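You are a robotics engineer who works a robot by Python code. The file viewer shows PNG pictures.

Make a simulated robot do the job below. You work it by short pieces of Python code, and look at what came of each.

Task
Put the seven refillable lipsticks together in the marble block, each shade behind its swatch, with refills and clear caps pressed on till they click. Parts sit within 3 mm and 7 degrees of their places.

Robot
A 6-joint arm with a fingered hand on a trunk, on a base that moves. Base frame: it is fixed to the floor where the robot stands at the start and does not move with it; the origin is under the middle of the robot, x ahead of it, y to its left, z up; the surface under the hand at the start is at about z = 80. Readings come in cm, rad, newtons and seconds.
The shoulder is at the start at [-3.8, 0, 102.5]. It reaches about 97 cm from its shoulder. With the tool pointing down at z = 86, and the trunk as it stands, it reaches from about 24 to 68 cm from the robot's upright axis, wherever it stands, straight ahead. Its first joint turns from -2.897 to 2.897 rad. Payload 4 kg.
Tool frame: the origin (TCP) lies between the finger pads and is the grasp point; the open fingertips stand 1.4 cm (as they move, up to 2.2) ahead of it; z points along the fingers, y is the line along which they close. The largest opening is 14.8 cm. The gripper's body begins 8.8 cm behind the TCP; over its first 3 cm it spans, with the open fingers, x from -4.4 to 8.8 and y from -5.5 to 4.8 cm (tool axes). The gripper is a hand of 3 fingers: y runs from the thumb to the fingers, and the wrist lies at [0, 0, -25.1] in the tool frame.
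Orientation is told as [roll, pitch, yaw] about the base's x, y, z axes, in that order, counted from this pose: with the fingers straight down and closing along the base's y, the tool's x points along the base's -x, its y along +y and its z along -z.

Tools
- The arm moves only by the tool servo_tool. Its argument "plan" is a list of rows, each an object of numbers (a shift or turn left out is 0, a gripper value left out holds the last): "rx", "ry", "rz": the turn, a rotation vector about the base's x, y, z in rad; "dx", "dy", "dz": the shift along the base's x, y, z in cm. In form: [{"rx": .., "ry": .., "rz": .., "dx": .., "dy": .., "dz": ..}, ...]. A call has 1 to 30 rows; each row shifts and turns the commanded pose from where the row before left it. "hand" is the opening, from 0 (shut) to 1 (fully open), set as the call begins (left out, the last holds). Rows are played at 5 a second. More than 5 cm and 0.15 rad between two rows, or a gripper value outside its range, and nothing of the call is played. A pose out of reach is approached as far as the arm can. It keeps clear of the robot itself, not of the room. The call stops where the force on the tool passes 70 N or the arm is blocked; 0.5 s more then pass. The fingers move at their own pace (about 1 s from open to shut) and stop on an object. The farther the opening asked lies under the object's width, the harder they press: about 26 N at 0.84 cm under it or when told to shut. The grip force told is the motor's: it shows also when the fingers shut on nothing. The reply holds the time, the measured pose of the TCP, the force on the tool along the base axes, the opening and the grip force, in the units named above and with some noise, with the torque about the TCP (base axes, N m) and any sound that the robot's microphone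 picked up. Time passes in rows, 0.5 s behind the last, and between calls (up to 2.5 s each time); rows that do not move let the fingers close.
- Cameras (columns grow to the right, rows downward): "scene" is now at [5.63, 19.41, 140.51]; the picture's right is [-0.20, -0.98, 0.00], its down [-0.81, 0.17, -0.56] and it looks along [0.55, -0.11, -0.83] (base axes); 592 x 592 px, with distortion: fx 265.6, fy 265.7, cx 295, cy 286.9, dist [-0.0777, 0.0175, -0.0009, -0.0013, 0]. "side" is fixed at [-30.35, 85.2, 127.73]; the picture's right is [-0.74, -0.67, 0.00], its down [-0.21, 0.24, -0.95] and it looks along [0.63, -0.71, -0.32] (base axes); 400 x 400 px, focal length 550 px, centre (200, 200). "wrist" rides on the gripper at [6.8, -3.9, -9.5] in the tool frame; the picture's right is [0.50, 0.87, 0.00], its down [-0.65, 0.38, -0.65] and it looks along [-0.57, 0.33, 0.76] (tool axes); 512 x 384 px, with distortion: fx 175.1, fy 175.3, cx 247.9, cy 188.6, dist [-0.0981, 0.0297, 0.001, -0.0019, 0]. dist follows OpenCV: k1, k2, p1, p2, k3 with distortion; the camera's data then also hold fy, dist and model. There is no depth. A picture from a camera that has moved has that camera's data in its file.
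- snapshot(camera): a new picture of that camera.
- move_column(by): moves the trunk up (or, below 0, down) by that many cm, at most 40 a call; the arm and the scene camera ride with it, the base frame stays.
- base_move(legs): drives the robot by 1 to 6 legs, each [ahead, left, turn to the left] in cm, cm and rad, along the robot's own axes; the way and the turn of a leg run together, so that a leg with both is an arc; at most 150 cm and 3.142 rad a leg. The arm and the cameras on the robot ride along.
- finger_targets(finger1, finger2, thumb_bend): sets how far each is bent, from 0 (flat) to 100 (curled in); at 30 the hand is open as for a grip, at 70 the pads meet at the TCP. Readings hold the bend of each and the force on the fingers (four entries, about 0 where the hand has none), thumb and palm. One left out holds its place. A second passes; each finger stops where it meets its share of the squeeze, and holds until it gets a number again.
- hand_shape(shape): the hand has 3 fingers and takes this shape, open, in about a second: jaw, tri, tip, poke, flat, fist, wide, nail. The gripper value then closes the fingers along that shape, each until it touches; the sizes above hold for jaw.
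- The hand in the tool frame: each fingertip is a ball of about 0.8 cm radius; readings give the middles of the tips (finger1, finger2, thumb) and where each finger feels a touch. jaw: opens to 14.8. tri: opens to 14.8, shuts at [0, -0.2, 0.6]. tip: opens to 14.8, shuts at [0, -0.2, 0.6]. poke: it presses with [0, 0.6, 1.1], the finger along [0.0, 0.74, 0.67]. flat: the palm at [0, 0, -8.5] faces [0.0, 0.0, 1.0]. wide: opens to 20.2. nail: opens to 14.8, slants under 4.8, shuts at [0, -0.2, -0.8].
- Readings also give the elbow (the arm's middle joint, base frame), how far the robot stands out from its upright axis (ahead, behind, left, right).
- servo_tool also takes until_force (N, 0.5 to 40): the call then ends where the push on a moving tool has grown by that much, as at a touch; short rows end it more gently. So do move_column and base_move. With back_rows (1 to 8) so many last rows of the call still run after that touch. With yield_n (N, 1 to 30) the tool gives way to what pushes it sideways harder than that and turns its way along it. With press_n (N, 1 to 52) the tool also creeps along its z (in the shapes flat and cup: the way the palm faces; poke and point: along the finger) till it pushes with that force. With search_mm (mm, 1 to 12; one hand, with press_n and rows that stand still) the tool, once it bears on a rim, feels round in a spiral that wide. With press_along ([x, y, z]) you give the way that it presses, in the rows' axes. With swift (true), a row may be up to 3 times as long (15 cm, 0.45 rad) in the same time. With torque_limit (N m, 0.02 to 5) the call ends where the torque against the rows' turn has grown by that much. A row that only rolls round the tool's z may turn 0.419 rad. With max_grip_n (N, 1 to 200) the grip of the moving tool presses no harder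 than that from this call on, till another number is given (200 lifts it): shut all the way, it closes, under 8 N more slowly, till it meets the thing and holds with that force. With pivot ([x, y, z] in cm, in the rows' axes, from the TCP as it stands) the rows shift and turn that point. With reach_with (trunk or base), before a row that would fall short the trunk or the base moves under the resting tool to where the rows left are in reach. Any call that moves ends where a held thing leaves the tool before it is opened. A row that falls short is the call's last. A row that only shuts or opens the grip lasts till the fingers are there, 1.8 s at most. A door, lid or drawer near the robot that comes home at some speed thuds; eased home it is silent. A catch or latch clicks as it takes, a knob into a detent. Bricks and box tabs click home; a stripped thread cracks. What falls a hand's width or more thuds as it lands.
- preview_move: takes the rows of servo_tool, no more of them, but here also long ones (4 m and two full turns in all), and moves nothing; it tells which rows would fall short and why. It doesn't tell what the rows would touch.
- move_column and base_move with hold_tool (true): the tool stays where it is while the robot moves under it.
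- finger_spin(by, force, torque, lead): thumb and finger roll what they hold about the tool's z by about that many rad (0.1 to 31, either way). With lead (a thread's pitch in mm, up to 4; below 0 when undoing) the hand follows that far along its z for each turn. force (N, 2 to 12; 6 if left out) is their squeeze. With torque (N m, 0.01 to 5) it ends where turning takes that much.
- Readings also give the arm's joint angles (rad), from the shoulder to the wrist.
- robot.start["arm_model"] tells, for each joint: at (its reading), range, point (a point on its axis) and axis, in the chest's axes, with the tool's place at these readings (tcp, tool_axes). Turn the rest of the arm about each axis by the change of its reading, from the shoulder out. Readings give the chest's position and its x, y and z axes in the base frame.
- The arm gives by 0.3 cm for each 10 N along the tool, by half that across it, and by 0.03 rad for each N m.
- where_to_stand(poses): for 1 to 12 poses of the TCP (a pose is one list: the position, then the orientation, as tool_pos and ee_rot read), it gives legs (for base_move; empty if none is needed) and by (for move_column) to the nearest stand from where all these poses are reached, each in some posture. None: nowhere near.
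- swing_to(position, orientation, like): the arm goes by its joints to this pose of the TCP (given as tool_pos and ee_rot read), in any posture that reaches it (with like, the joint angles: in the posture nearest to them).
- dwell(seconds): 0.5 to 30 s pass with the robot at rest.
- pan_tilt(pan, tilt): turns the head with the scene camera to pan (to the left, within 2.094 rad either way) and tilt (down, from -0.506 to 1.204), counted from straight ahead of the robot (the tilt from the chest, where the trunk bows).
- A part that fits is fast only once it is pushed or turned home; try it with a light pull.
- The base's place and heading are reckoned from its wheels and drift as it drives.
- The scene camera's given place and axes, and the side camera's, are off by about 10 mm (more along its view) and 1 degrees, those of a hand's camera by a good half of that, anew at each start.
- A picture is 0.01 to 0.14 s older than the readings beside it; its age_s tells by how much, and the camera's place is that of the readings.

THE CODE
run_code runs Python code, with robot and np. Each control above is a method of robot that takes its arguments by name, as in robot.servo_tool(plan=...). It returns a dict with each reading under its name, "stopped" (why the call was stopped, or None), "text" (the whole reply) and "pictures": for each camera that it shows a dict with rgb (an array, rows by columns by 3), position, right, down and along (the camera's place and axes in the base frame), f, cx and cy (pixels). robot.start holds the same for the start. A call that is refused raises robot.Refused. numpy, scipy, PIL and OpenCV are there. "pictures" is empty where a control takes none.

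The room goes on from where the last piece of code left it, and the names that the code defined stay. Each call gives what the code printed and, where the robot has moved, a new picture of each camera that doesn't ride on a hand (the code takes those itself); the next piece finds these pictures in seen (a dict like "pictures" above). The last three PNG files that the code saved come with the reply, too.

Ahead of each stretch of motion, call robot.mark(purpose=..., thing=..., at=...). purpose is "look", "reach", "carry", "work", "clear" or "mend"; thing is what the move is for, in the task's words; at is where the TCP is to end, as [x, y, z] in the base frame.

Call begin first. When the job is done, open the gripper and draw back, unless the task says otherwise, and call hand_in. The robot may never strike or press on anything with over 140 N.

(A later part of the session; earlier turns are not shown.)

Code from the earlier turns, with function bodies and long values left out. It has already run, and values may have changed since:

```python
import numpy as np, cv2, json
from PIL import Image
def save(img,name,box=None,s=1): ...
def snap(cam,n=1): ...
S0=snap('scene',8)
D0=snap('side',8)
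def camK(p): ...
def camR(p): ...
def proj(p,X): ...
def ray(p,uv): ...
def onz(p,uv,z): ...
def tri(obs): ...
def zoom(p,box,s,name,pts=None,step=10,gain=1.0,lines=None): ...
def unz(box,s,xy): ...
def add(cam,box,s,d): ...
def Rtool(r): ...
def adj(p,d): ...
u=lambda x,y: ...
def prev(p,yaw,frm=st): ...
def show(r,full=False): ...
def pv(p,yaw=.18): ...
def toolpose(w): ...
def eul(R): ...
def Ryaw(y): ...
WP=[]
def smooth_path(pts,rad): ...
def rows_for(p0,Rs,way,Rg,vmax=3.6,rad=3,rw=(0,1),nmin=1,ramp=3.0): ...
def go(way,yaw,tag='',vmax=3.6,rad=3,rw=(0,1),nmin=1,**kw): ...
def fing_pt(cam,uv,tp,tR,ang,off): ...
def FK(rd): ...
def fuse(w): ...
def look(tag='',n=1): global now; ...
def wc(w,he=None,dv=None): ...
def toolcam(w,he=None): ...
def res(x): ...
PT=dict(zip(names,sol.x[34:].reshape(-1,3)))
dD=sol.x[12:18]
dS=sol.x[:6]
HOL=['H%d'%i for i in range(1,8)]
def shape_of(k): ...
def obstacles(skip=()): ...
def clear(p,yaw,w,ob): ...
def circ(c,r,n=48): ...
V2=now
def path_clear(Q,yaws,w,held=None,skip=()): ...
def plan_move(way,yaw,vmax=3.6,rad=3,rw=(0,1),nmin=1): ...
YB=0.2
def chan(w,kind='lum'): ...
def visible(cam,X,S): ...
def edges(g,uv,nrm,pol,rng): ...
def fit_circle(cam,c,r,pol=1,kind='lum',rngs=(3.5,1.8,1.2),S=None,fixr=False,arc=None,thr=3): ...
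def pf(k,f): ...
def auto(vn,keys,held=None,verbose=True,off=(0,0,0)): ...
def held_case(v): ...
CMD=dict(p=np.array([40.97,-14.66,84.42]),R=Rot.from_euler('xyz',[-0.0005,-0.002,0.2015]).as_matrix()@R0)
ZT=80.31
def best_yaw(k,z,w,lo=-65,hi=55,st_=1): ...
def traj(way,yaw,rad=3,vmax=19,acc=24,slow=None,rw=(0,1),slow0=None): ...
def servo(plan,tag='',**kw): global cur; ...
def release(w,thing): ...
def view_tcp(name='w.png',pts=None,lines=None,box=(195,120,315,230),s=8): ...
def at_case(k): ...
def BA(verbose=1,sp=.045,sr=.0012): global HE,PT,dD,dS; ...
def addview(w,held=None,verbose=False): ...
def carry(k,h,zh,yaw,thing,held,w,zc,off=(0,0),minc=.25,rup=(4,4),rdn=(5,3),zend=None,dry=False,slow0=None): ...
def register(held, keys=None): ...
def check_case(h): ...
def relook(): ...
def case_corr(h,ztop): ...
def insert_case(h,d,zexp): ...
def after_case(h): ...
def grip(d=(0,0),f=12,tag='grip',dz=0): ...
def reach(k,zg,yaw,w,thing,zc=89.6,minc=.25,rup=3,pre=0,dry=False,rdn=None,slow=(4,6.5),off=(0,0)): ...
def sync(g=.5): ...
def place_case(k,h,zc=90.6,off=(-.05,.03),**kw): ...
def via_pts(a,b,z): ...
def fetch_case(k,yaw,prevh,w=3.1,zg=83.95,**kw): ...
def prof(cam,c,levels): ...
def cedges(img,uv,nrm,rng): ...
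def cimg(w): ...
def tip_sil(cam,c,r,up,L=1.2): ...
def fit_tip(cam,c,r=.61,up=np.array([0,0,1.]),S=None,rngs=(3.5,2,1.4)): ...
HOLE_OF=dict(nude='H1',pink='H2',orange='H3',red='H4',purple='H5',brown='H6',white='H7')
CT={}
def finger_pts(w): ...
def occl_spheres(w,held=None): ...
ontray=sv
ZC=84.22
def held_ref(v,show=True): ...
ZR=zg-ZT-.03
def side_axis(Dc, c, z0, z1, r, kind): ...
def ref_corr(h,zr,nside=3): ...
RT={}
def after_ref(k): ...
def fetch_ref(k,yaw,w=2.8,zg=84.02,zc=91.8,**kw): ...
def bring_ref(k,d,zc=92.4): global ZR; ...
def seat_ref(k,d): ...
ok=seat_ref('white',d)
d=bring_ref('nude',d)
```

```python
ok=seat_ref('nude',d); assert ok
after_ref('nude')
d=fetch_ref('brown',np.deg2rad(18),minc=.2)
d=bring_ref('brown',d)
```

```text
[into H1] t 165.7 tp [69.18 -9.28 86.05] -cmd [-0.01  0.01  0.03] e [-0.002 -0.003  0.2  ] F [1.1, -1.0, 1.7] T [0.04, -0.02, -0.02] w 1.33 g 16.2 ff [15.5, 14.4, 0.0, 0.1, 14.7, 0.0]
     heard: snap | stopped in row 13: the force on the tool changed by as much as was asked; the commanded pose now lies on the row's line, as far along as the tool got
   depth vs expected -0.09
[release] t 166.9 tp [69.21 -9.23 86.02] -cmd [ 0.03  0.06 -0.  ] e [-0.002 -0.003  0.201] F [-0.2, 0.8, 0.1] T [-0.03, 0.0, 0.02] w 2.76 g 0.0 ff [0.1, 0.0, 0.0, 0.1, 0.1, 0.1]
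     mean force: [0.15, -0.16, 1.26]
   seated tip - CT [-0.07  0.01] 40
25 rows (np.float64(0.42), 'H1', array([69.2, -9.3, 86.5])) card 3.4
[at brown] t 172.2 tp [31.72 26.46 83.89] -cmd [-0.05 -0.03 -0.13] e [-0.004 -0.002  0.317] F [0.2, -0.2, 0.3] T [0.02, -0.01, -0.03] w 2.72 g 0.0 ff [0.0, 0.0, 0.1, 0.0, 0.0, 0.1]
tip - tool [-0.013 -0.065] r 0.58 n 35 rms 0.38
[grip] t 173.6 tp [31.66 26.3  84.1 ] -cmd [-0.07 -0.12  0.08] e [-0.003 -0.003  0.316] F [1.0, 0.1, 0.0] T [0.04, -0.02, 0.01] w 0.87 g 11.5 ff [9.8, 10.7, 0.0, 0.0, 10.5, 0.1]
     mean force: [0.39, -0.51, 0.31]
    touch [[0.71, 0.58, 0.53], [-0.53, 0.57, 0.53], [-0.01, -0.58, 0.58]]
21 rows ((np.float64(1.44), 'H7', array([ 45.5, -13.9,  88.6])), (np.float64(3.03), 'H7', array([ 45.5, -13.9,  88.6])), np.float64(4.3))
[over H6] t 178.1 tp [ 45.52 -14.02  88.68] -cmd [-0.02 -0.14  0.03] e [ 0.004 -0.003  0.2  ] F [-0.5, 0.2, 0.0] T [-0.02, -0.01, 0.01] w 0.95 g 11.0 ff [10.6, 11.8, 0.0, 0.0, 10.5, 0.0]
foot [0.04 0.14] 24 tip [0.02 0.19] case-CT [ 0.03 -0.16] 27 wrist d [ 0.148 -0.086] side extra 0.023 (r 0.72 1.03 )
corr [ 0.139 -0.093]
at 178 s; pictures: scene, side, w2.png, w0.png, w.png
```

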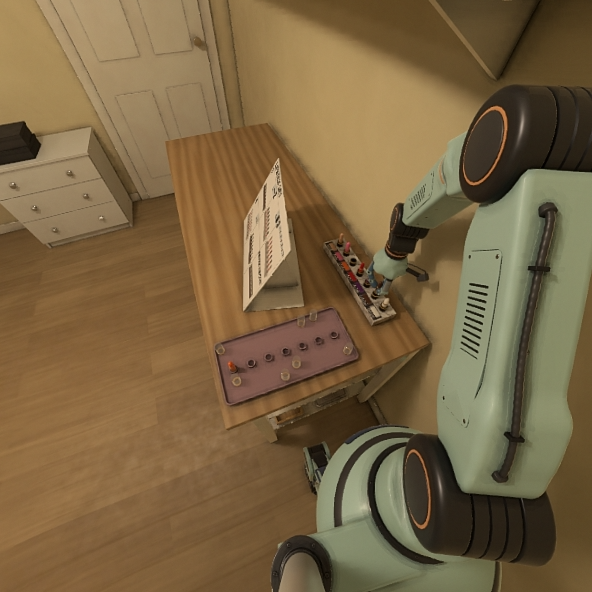

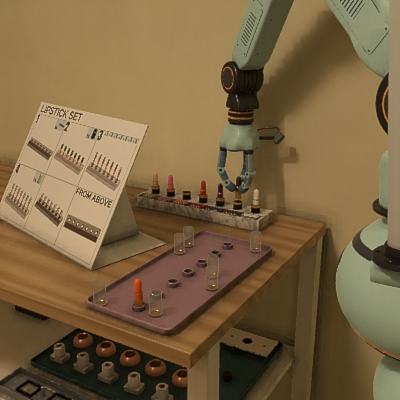

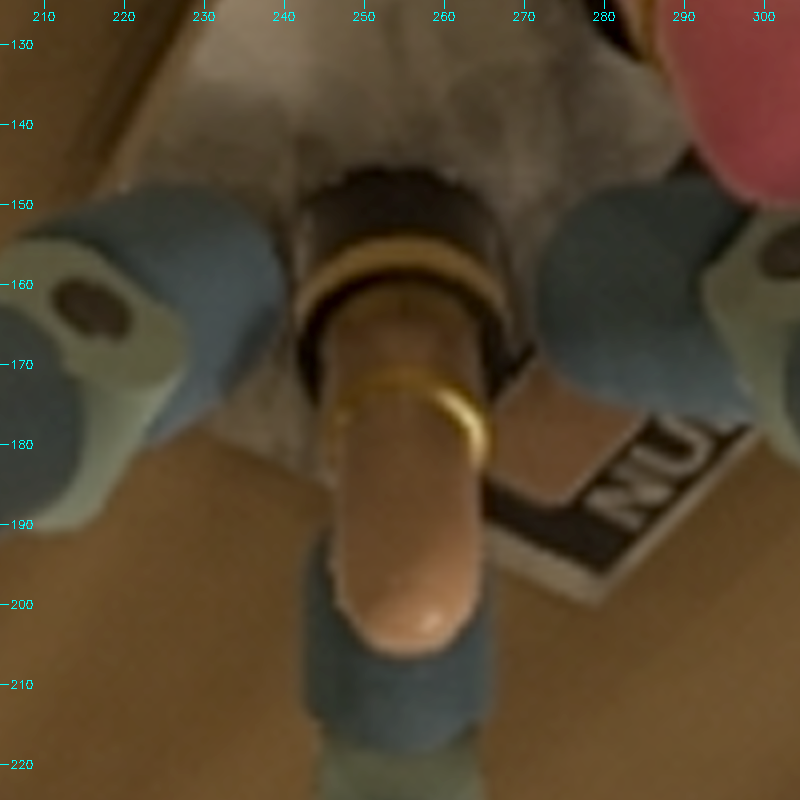

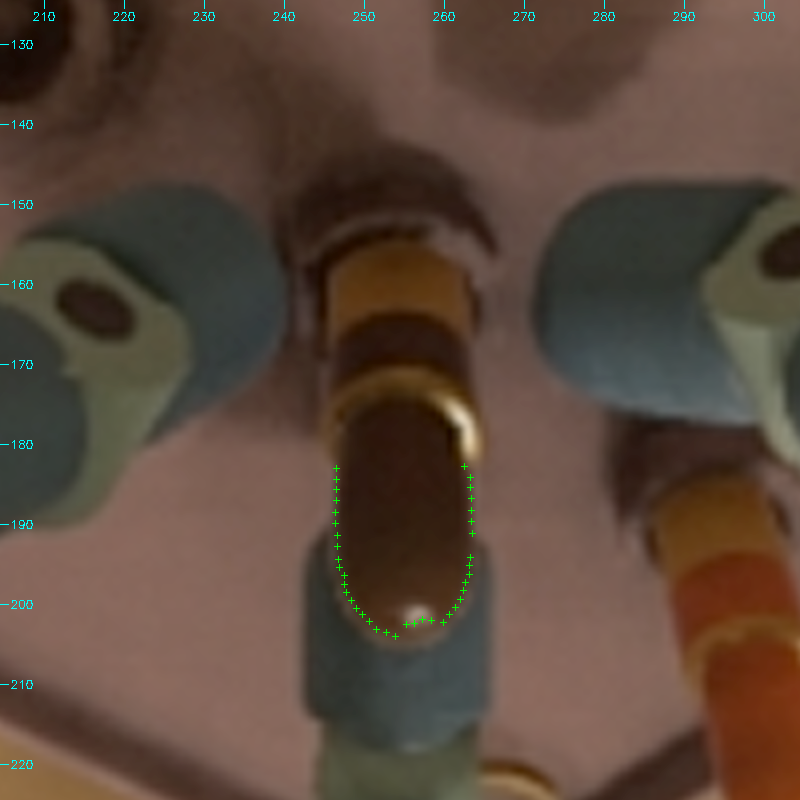

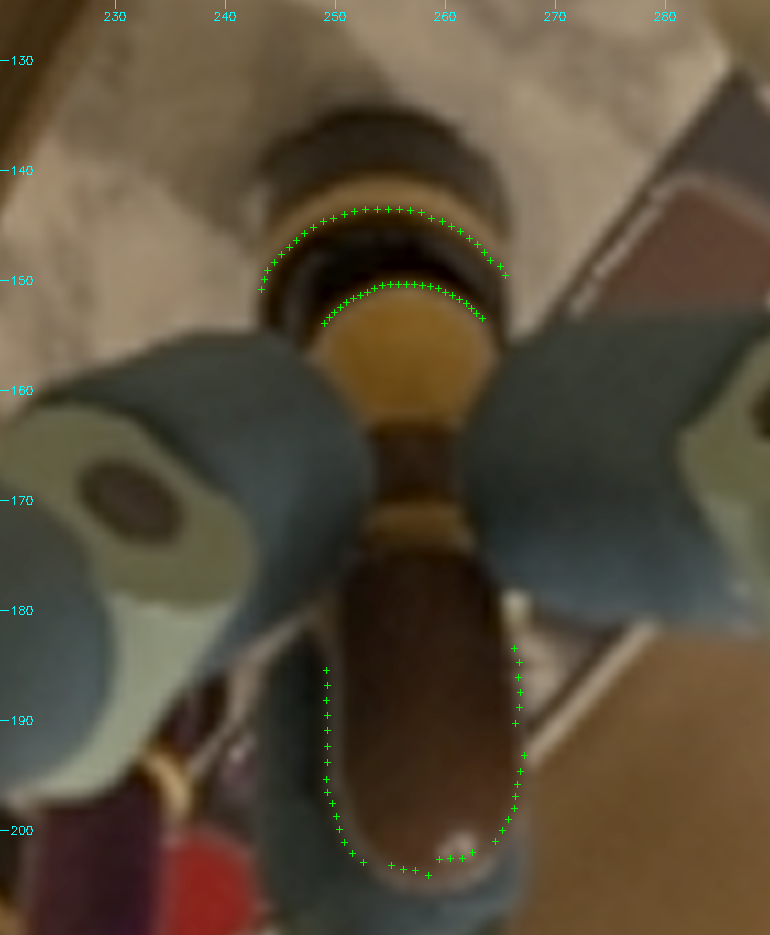

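```python
ok=seat_ref('brown',d); assert ok
after_ref('brown')
y,c,_=best_yaw('orange',84.02,2.8,-35,0); print(np.rad2deg(y),c)
d=fetch_ref('orange',y,minc=.2,slow=(5,5.5))
d=bring_ref('orange',d)
```

```text
[into H6] t 181.1 tp [ 45.69 -14.02  86.17] -cmd [0.02 0.   0.01] e [ 0.003 -0.005  0.2  ] F [0.2, 1.4, 0.9] T [-0.01, 0.02, 0.01] w 0.97 g 16.0 ff [14.8, 16.0, 0.1, 0.1, 14.6, 0.0]
     heard: snap | stopped in row 12: the force on the tool changed by as much as was asked; the commanded pose now lies on the row's line, as far along as the tool got
   depth vs expected -0.05
[release] t 182.1 tp [ 45.67 -14.03  86.08] -cmd [ 0.01 -0.01 -0.07] e [ 0.003 -0.004  0.2  ] F [0.0, -0.4, 0.5] T [0.01, -0.04, -0.01] w 2.77 g 0.0 ff [0.1, 0.0, 0.0, 0.1, 0.0, 0.1]
     mean force: [0.06, 0.0, 0.96]
   seated tip - CT [ 0.03 -0.16] 24
-21.0 0.9685034497702192
24 rows (np.float64(0.39), 'H6', array([ 45.7, -14. ,  86.5])) card 4.8
[at orange] t 187.2 tp [30.94 31.48 83.98] -cmd [-0.05  0.06 -0.04] e [-0.003  0.002 -0.367] F [0.7, -0.4, 0.5] T [0.01, 0.0, -0.03] w 2.76 g 0.1 ff [0.0, 0.1, 0.1, 0.0, 0.0, 0.0]
tip - tool [ 0.09  -0.012] r 0.599 n 39 rms 0.17
[grip] t 188.7 tp [30.94 31.49 84.  ] -cmd [-0.02  0.04 -0.  ] e [-0.002  0.002 -0.367] F [0.5, -0.5, 0.2] T [0.0, -0.01, -0.02] w 1.07 g 15.9 ff [15.2, 15.6, 0.0, 0.1, 14.7, 0.1]
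     mean force: [0.13, 0.19, 0.22]
    touch [[0.62, 0.33, 0.6], [-0.63, 0.27, 0.63], [-0.09, -0.77, 0.48]]
24 rows ((np.float64(0.89), 'K1', array([31. , 31.5, 84.7])), (np.float64(1.59), 'K1', array([31. , 31.5, 84. ])), np.float64(4.0))
[over H3] t 193.8 tp [ 59.95 -11.15  88.52] -cmd [ 0.13  0.01 -0.07] e [ 0.001 -0.     0.196] F [-0.2, -0.2, -0.5] T [0.0, 0.0, 0.0] w 1.08 g 15.5 ff [14.1, 15.9, 0.0, 0.0, 14.5, 0.1]
foot [-0.05 -0.07] 24 tip [-0.12 -0.01] case-CT [-0.   -0.11] 29 wrist d [-0.152  0.02 ] side extra 0.065 (r 0.73 1.04 )
corr [-0.176 -0.002]
at 194 s; pictures: scene, side, w2.png, w0.png, w.png
```

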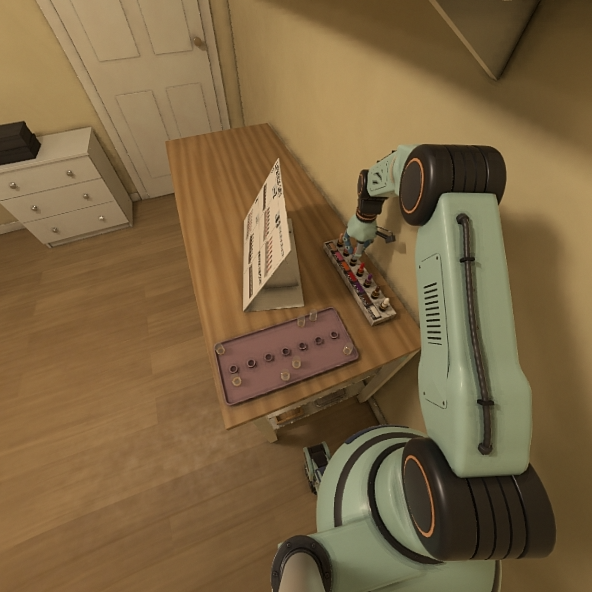

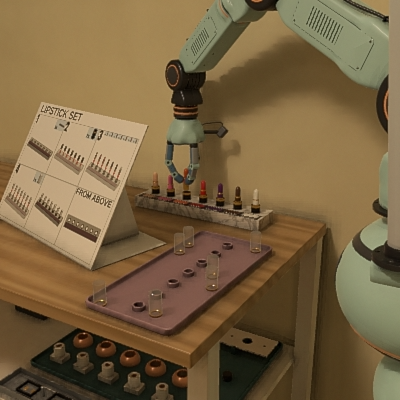

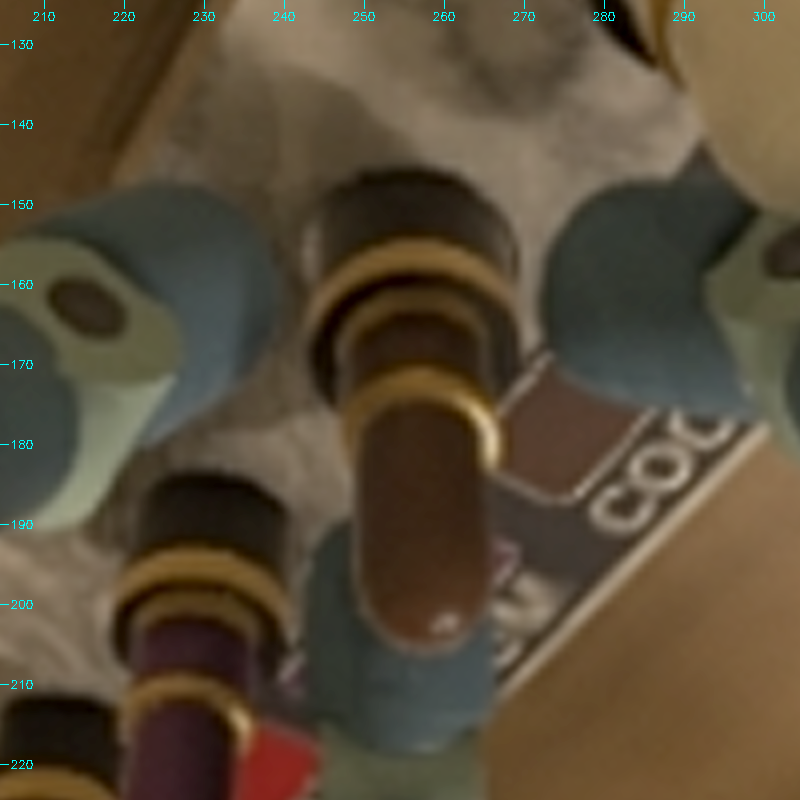

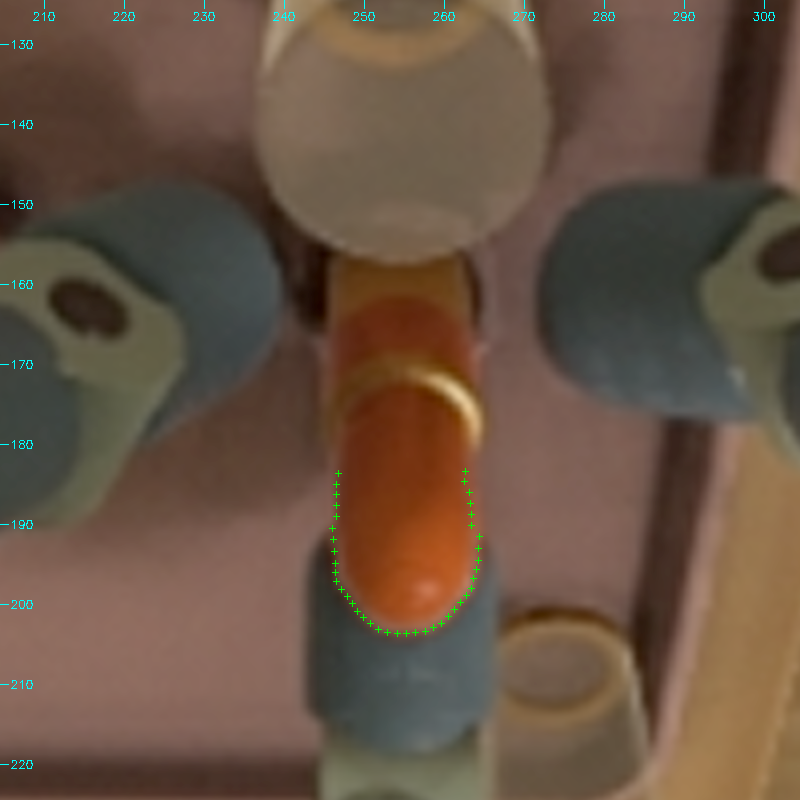

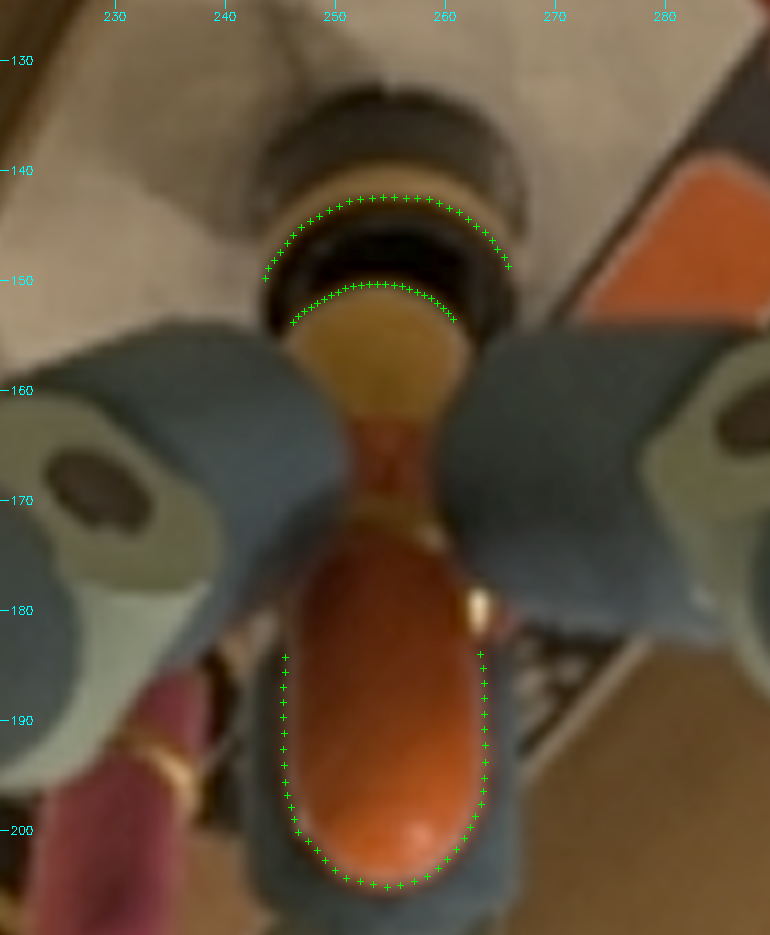

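```python
ok=seat_ref('orange',d); assert ok
after_ref('orange')
byt={w['tag']:w for w in WP}
def capl(w,k,H=4.15): return [proj(w,circ([*PT[k][:2],ZT+z],r_)) for z,r_ in [(0,1.1),(H,1.1)]]
v=byt['at orange']; w=wc(v); a=zoom(v,(215,85,295,170),7,None,gain=1.3); b=zoom(v,(215,85,295,170),7,None,gain=1.3,lines=capl(w,'K1'))
Image.fromarray(np.hstack([a,b])).save('w.png')
w=wc(V2); zoom(V2,(65,20,245,135),7,'w0.png',gain=1.3,lines=capl(w,'K3')+capl(w,'K2'))
D5=adj(snap('side',6),dD); zoom(D5,(135,175,275,325),8,'d.png',gain=1.3,lines=capl(D5,'K1')+capl(D5,'K4'))
```

```text
[into H3] t 196.7 tp [ 59.77 -11.13  86.17] -cmd [0.08 0.03 0.01] e [ 0.001 -0.001  0.196] F [-0.8, 1.0, 0.8] T [-0.01, -0.02, -0.01] w 1.13 g 16.7 ff [15.1, 16.1, 0.1, 0.1, 15.2, 0.0]
     heard: snap | stopped in row 12: the force on the tool changed by as much as was asked; the commanded pose now lies on the row's line, as far along as the tool got
   depth vs expected 0.01
[release] t 197.7 tp [ 59.75 -11.14  86.12] -cmd [ 0.05  0.02 -0.03] e [0.002 0.001 0.195] F [0.2, 0.2, -1.6] T [0.02, 0.0, 0.01] w 2.97 g 0.0 ff [0.0, 0.0, 0.1, 0.1, 0.0, 0.0]
     mean force: [-0.07, 0.06, 1.51]
   seated tip - CT [ 0.03 -0.01] 41
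at 198 s; pictures: scene, side, w.png, w0.png, d.png
```

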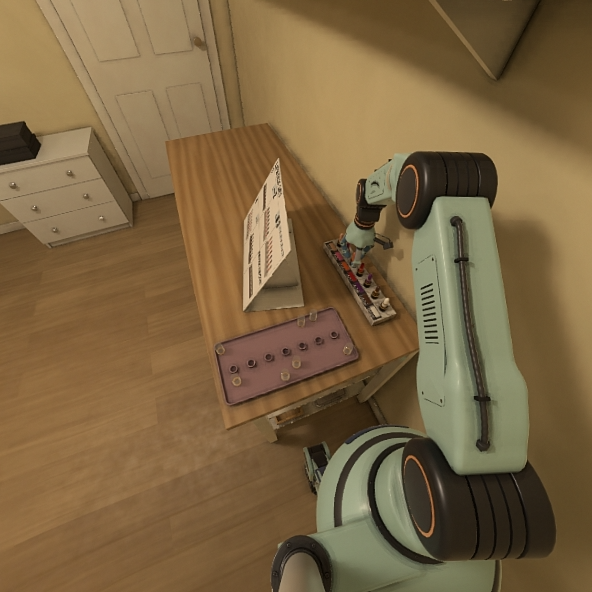

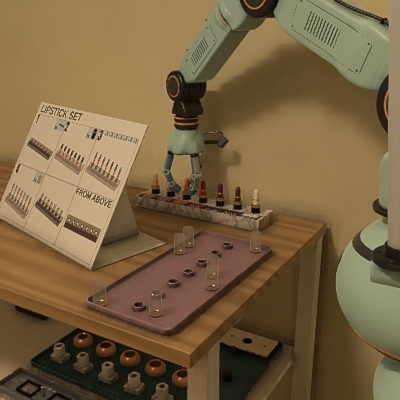

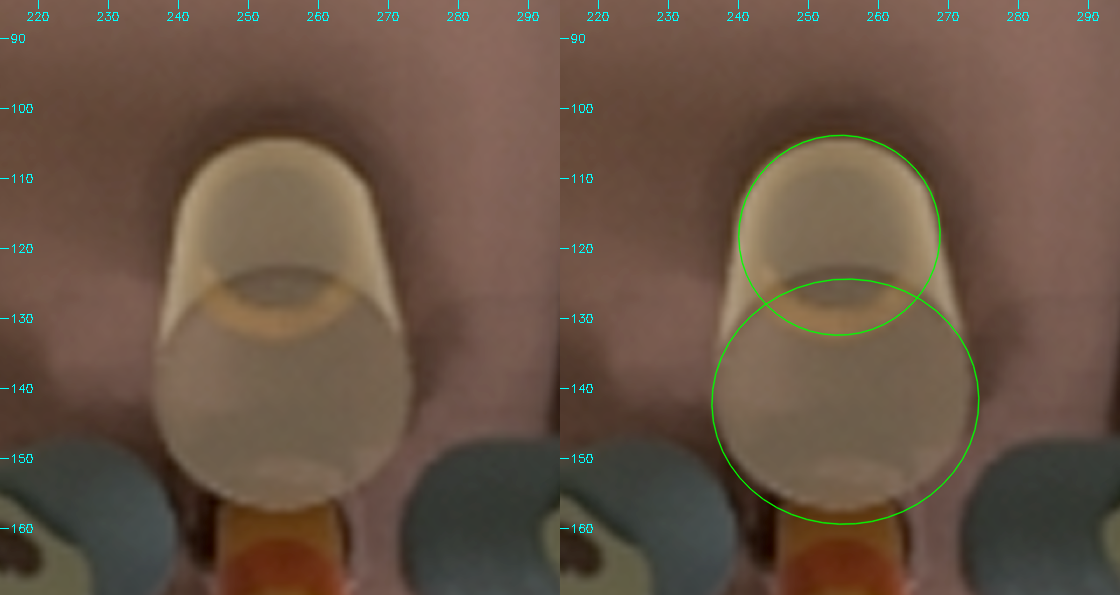

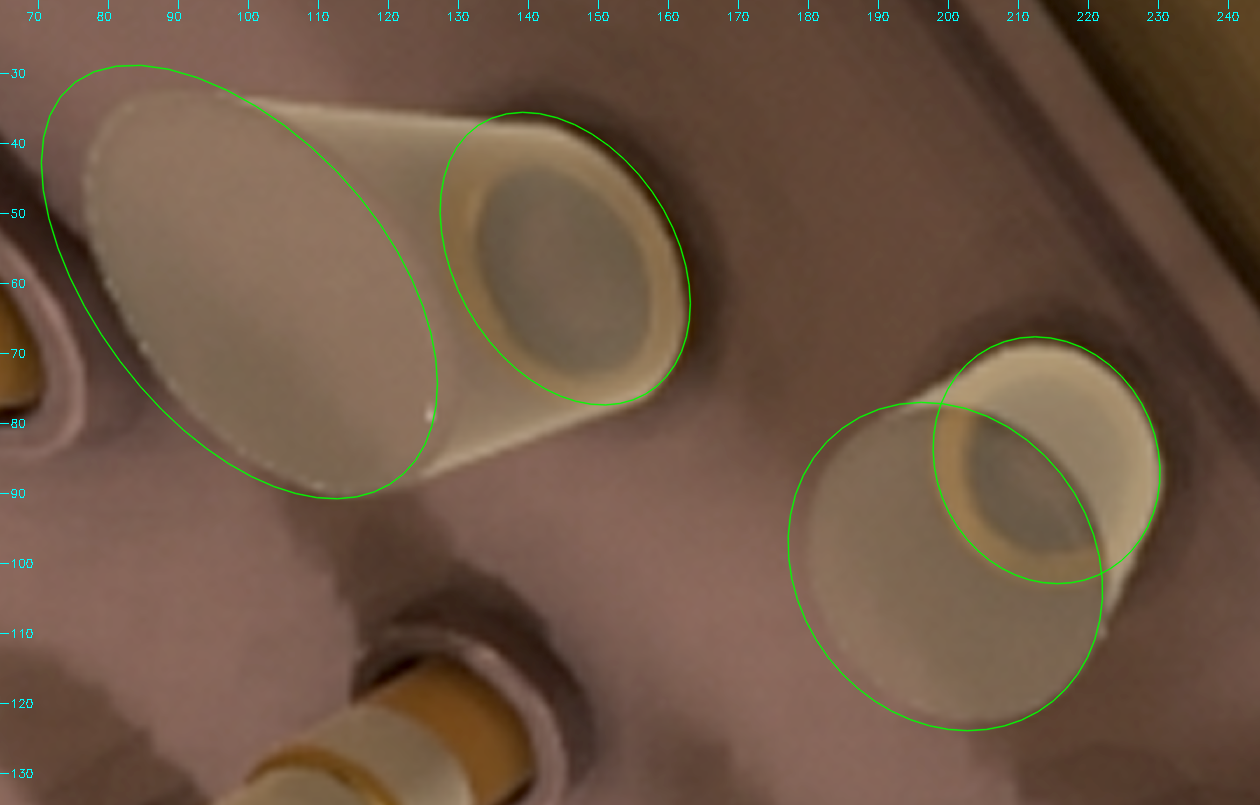

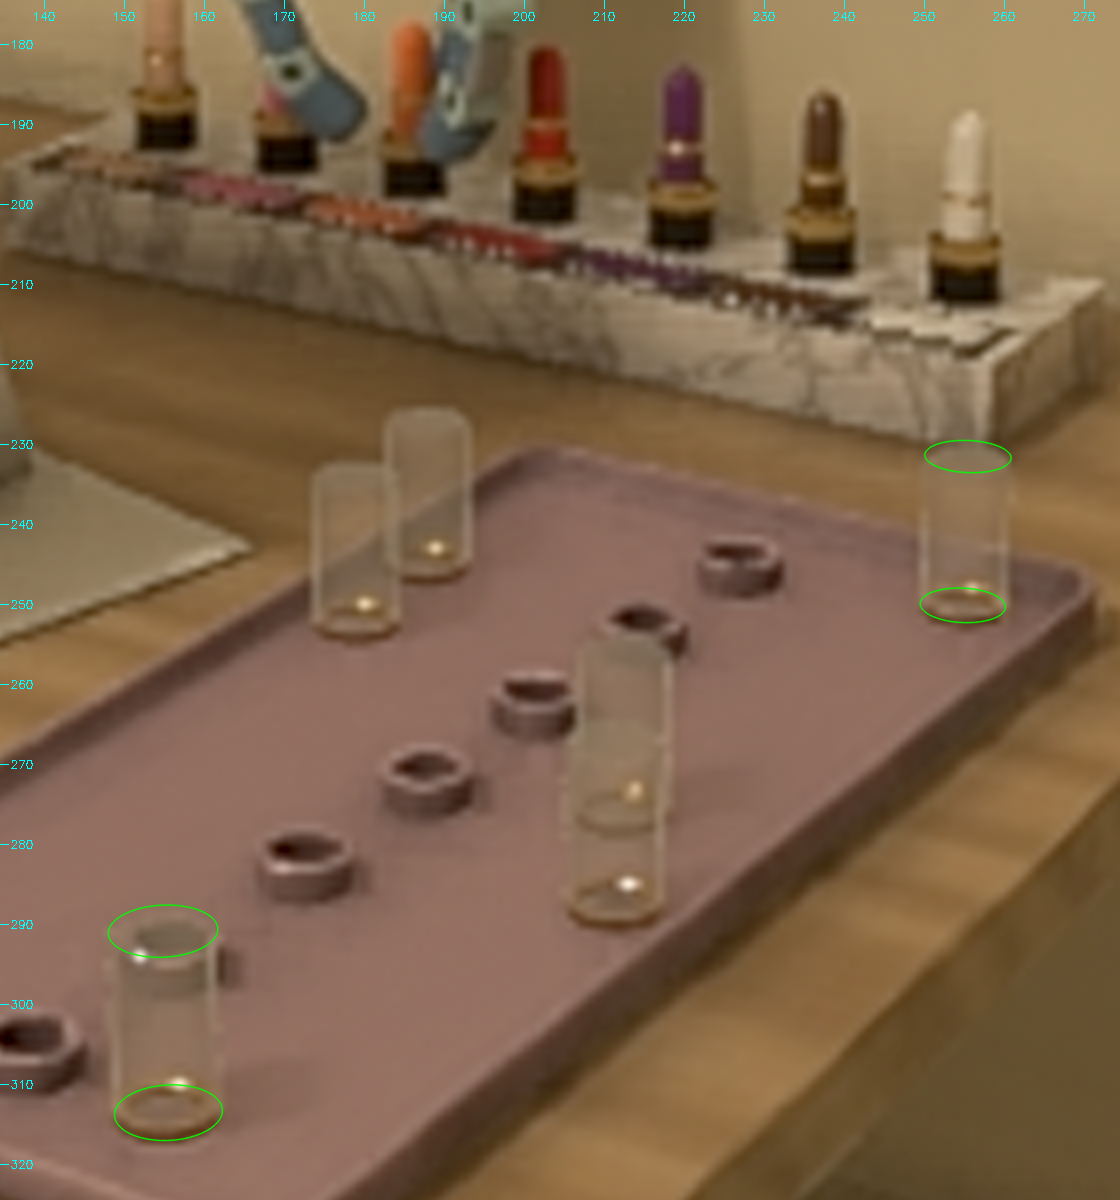

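```python
S1=adj(S0,dS); D1=adj(D0,dD)
cA=tri([(S1,(233,291)),(D1,(91.5,270))]); cB=tri([(S1,(285.6,209)),(D1,(147.5,125.5))]); cE=tri([(S1,(294.2,261.5)),(D1,(138.3,233))]); cC=tri([(S1,(302,284.5)),(D1,(166,243))])
for x in (cA,cB,cE,cC): print(x[0].round(1),x[1])
cA,cB,cE=cA[0],cB[0],cE[0]; ud=np.array([np.cos(np.deg2rad(-5)),np.sin(np.deg2rad(-5)),0]); att=cA+.75*(cB-cA)+ud*(cE[0]-48)
CP=np.concatenate([np.linspace(cA,cB,30),np.linspace(cB,cB+40*ud,40),np.linspace(cE,att,20),np.linspace(cE,cE+30*ud,20)])
def card_clear(p,y,w):
    F=finger_pts(w); S=[[p[0]+np.cos(a)*f[0],p[1]+np.sin(a)*f[0],p[2]-f[1],f[2]] for a in y+np.deg2rad([30,150,270]) for f in F[::3]]
    S+=[[p[0],p[1],p[2]+z,r_] for z,r_ in [(10,5.3),(12,4.8),(15,3.9),(18,3.9),(21,4.6),(25,5.6)]]+[[p[0]+7.9*np.cos(y+3.665),p[1]+7.9*np.sin(y+3.665),p[2]+10.5,2.4]]
    S=np.array(S); return (np.linalg.norm(S[:,None,:3]-CP,axis=2)-S[:,3:4]).min()
_pc=path_clear
def path_clear(Q,yaws,w,held=None,skip=()):
    a,b,_=_pc(Q,yaws,w,held,skip)
    c=min(card_clear(Q[i]+t*(Q[i+1]-Q[i]),yaws[i]+t*(yaws[i+1]-yaws[i]),w) for i in range(len(Q)-1) for t in (0,.33,.67,1))
    return a,b,round(float(c),1)
HK=3.97
def shape_of(k): return [(1.08,ZT+HK)]
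sv=set(ontray); print(ontray); print(np.arange(-40,71,10))
for k in ['K4','K5','K6','K3','K2','K1','K7']:
    y,c,cc=best_yaw(k,84.72,3.3,-40,70,10); print(k,round(np.rad2deg(y)),cc.round(1),'card',round(min(card_clear([*PT[k][:2],z],y,3.3) for z in (84.7,88,91,93.5)),1)); ontray.discard(k)
ontray=sv
print({h:RT[h].round(2) for h in HOL})
```

```text
[49.2 27.2 79.9] [array([0.2, 0.2]), array([-0.3, -0.2])]
[ 48.   12.3 106. ] [array([0.1, 0.1]), array([-0.1, -0.1])]
[56.   8.7 80.1] [array([0.1, 0.1]), array([-0.2, -0.1])]
[47.7  8.3 79.8] [array([0., 0.]), array([-0., -0.])]
{'K2', 'K6', 'K4', 'K7', 'K5', 'K1', 'K3'}
[-40 -30 -20 -10   0  10  20  30  40  50  60  70]
K4 40 [9.  8.9 8.5 8.2 8.1 8.2 8.5 8.9 9.2 8.9 8.7 8.7] card 16.5
K5 20 [-0.7 -0.5 -0.1  0.3  0.8  1.3  1.4  1.   0.5 -0.  -0.4 -0.7] card 2.9
K6 70 [8.8 8.2 7.7 7.2 6.9 6.7 6.8 7.  7.4 7.9 8.5 9.1] card 1.8
K3 40 [-0.1 -0.4 -0.5 -0.3  0.   0.5  1.   1.5  1.8  1.3  0.8  0.3] card 13.4
K2 0 [7.6 8.1 8.6 9.2 9.3 8.7 8.1 7.6 7.3 7.1 7.1 7.2] card 16.5
K1 50 [5.4 5.  4.7 4.5 4.5 4.8 5.2 5.6 6.2 6.8 6.5 5.9] card 17.2
K7 70 [44.4 43.8 43.3 42.9 42.6 42.5 42.6 42.9 43.2 43.7 44.3 45. ] card 10.3
{'H1': array([69.23, -9.23, 87.35]), 'H2': array([ 64.64, -10.25,  87.35]), 'H3': array([ 59.89, -11.08,  87.35]), 'H4': array([ 55.16, -12.09,  87.35]), 'H5': array([ 50.46, -12.96,  87.35]), 'H6': array([ 45.61, -13.96,  87.35]), 'H7': array([ 41.02, -14.77,  87.35])}
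at 198 s; pictures: none, as the robot has not moved
```

```python
_chan,_edges=chan,edges
def chan(w,kind='lum'): return cimg(w) if kind=='col' else _chan(w,kind)
def edges(g,uv,nrm,pol,rng): return cedges(g,uv,nrm,rng) if g.ndim==3 else _edges(g,uv,nrm,pol,rng)
ZK=84.72
def at_cap(k):
    w=wc(now); S=occl_spheres(now)
    t=fit_circle(w,[*PT[k][:2],ZT+HK],1.08,0,'col',rngs=(3,1.8,1.3),fixr=True,thr=2,arc=(50,180))
    b=fit_circle(w,[*PT[k][:2],ZT+.03],1.08,-1,'lum',rngs=(3,1.8,1.3),fixr=True,thr=2,arc=(0,75))
    dt=t['c'][:2]-now['tp'][:2]; db=b['c'][:2]-now['tp'][:2]
    print('top - tool',dt.round(2),t['n'],round(t['rms'],2),'foot - tool',db.round(2),b['n'],round(b['rms'],2),'map - tool',(PT[k]-now['tp'])[:2].round(2))
    view_tcp('w0.png',pts=list(t['e'])+list(b['e']),box=(205,120,305,215),s=9); return dt,db
def fetch_cap(k,yaw,w=3.3,zc=91.8,**kw):
    reach(k,ZK,yaw,w,'clear cap',zc=zc,rup=2.0,rdn=(6,4.5),**kw); return at_cap(k)
dt,db=fetch_cap('K4',YB,minc=.2)
view_tcp('w.png',box=(205,120,305,215),s=9)
D3=adj(snap('side',4),dD); zoom(D3,(225,200,290,265),14,'d.png',gain=1.3)
```

```text
18 rows (np.float64(0.7), 'H3', array([ 59.7, -11.1,  86.1])) card 13.2
[at K4] t 201.8 tp [30.4  -0.55 84.68] -cmd [-0.04 -0.07 -0.04] e [0.002 0.004 0.204] F [-0.2, 0.5, -0.7] T [-0.02, 0.01, 0.0] w 3.47 g 0.0 ff [0.1, 0.0, 0.0, 0.1, 0.0, 0.0]
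top - tool [ 0.08 -0.04] 40 0.16 foot - tool [0.11 0.  ] 30 0.23 map - tool [0.04 0.07]
at 202 s; pictures: scene, side, w0.png, w.png, d.png
```

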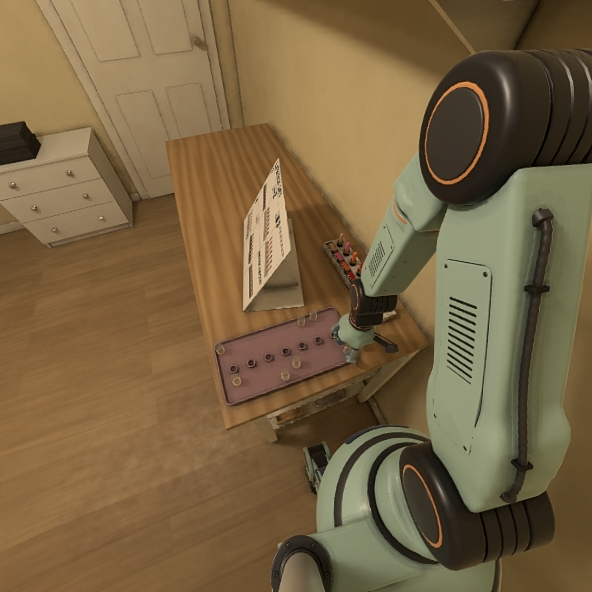

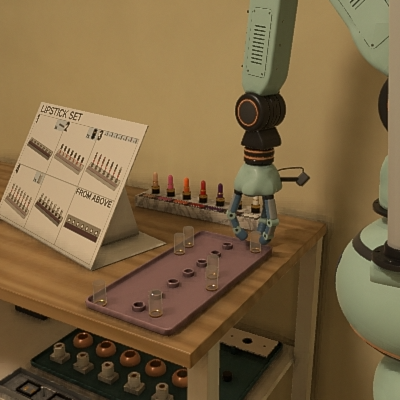

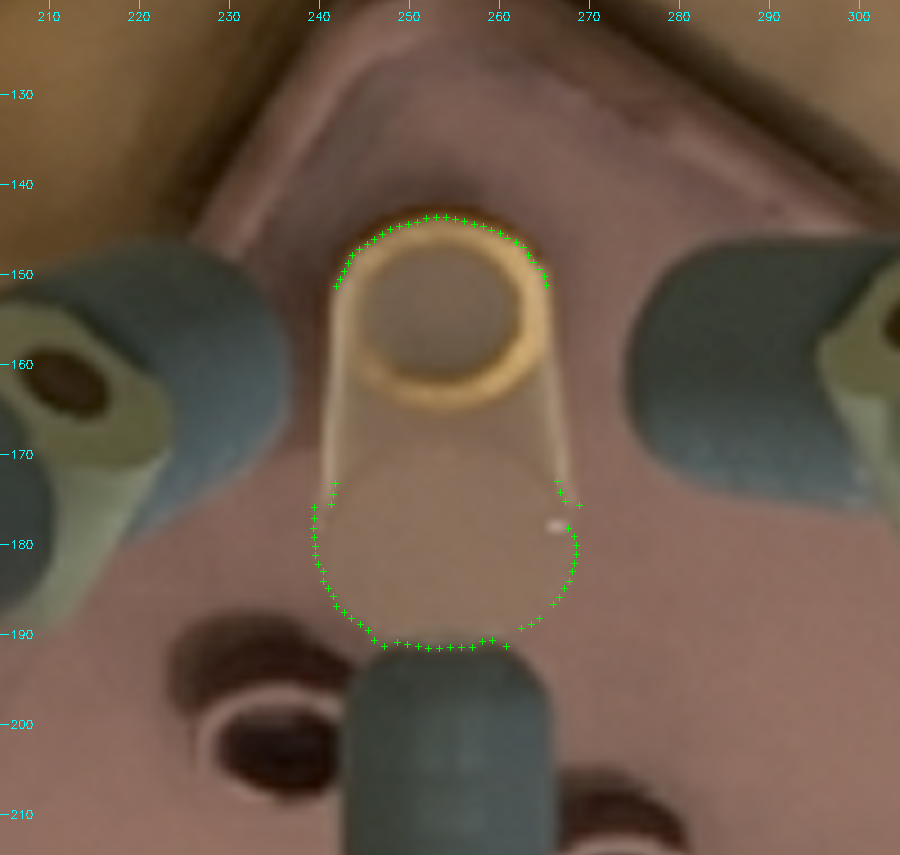

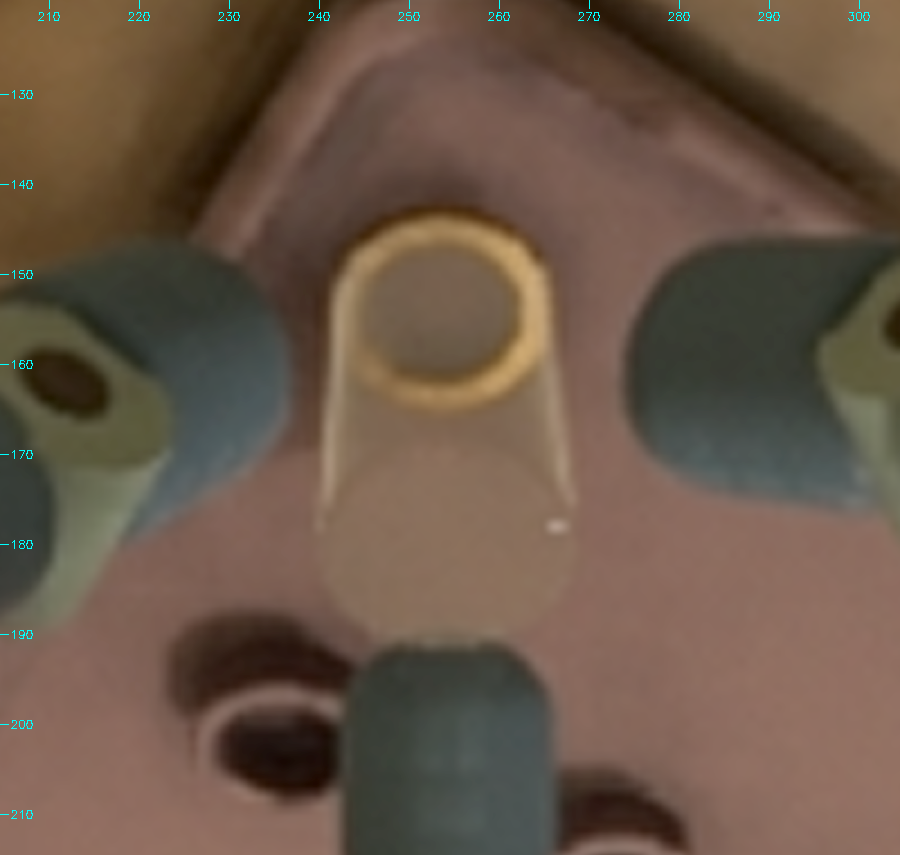

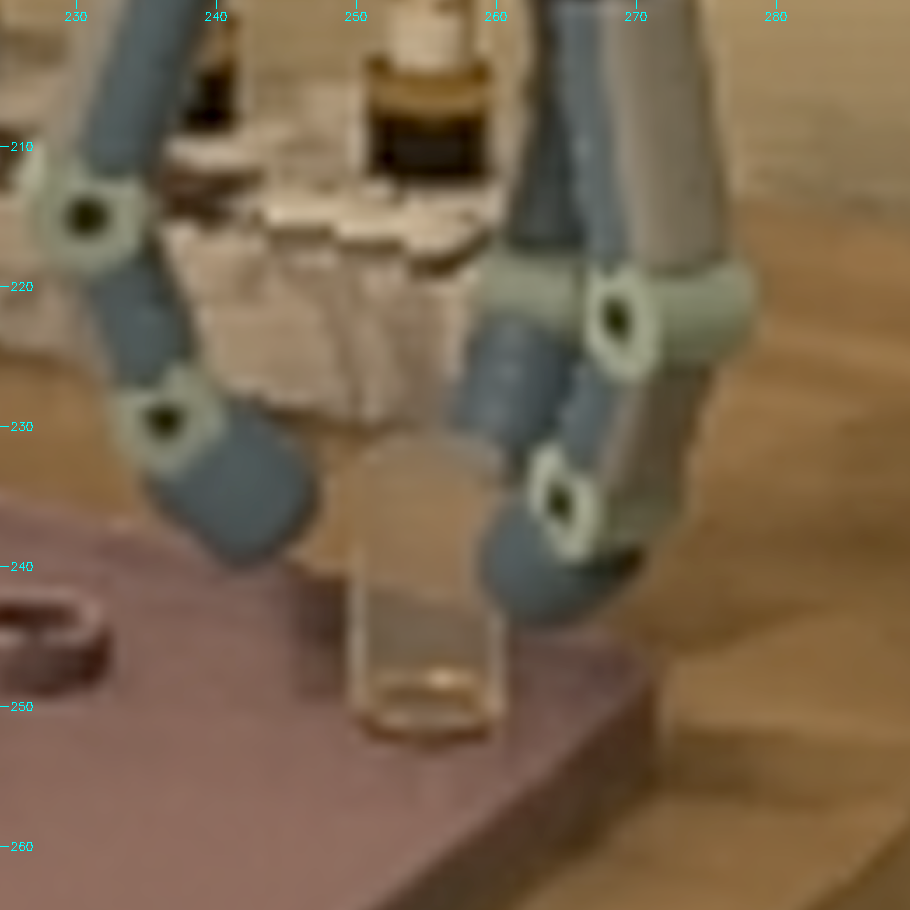

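```python
def bring_cap(k,h,d,zc=94.0):
    global ZR
    sync(.5); grip(d,f=14); ZR=(now['tp'][2]+CMD['p'][2])/2-ZT-.07
    off=(.5*RT[h][:2]+.5*(CT[h][:2]-[.02,.1]))-PT[h][:2]
    carry(k,h,88.55+ZR,YB,'clear cap',(1.08,ZR),2.0,zc,off=off,zend=ZC+ZR,rup=(5,6),rdn=(3,1.0),slow0=(1,6))
    sync(.4)
bring_cap('K4','H7',(dt+db)/2*.9)
tc=toolcam(now); w=wc(now); h='H7'
a=zoom(now,(225,110,285,200),10,None,gain=1.3)
b=zoom(now,(225,110,285,200),10,None,gain=1.3,lines=[proj(tc,circ([0,0,ZR],1.08)),proj(tc,circ([0,0,ZR-HK],1.08)),proj(w,circ([*CT[h][:2],ZC],1.04)),proj(w,circ([*RT[h][:2],85.5],.75))],pts=proj(w,RT[h]))
Image.fromarray(np.hstack([a,b])).save('w.png')
D3=adj(snap('side',4),dD); zoom(D3,(228,150,288,220),14,'d.png',gain=1.3)
```

```text
[grip] t 203.1 tp [30.41 -0.54 84.68] -cmd [-0.01 -0.03 -0.02] e [0.002 0.003 0.204] F [0.2, 0.2, -1.0] T [-0.01, 0.03, -0.03] w 1.82 g 14.3 ff [11.9, 11.9, 0.0, 0.0, 12.3, 0.0]
     mean force: [0.01, 0.13, -0.04]
    touch [[0.88, 0.5, 0.51], [-0.85, 0.68, 0.47], [-0.02, -1.16, 0.53]]
14 rows ((np.float64(3.82), 'H6', array([ 41. , -14.8,  92.9])), (np.float64(3.07), 'H6', array([ 41. , -14.8,  92.9])), 16.5)
[over H7] t 206.2 tp [ 41.02 -14.8   92.86] -cmd [ 0.04 -0.03 -0.  ] e [-0.006  0.     0.204] F [0.6, 0.5, -0.6] T [-0.03, 0.02, 0.01] w 1.82 g 14.3 ff [11.8, 12.3, 0.0, 0.1, 12.1, 0.0]
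at 206 s; pictures: scene, side, w.png, d.png
```

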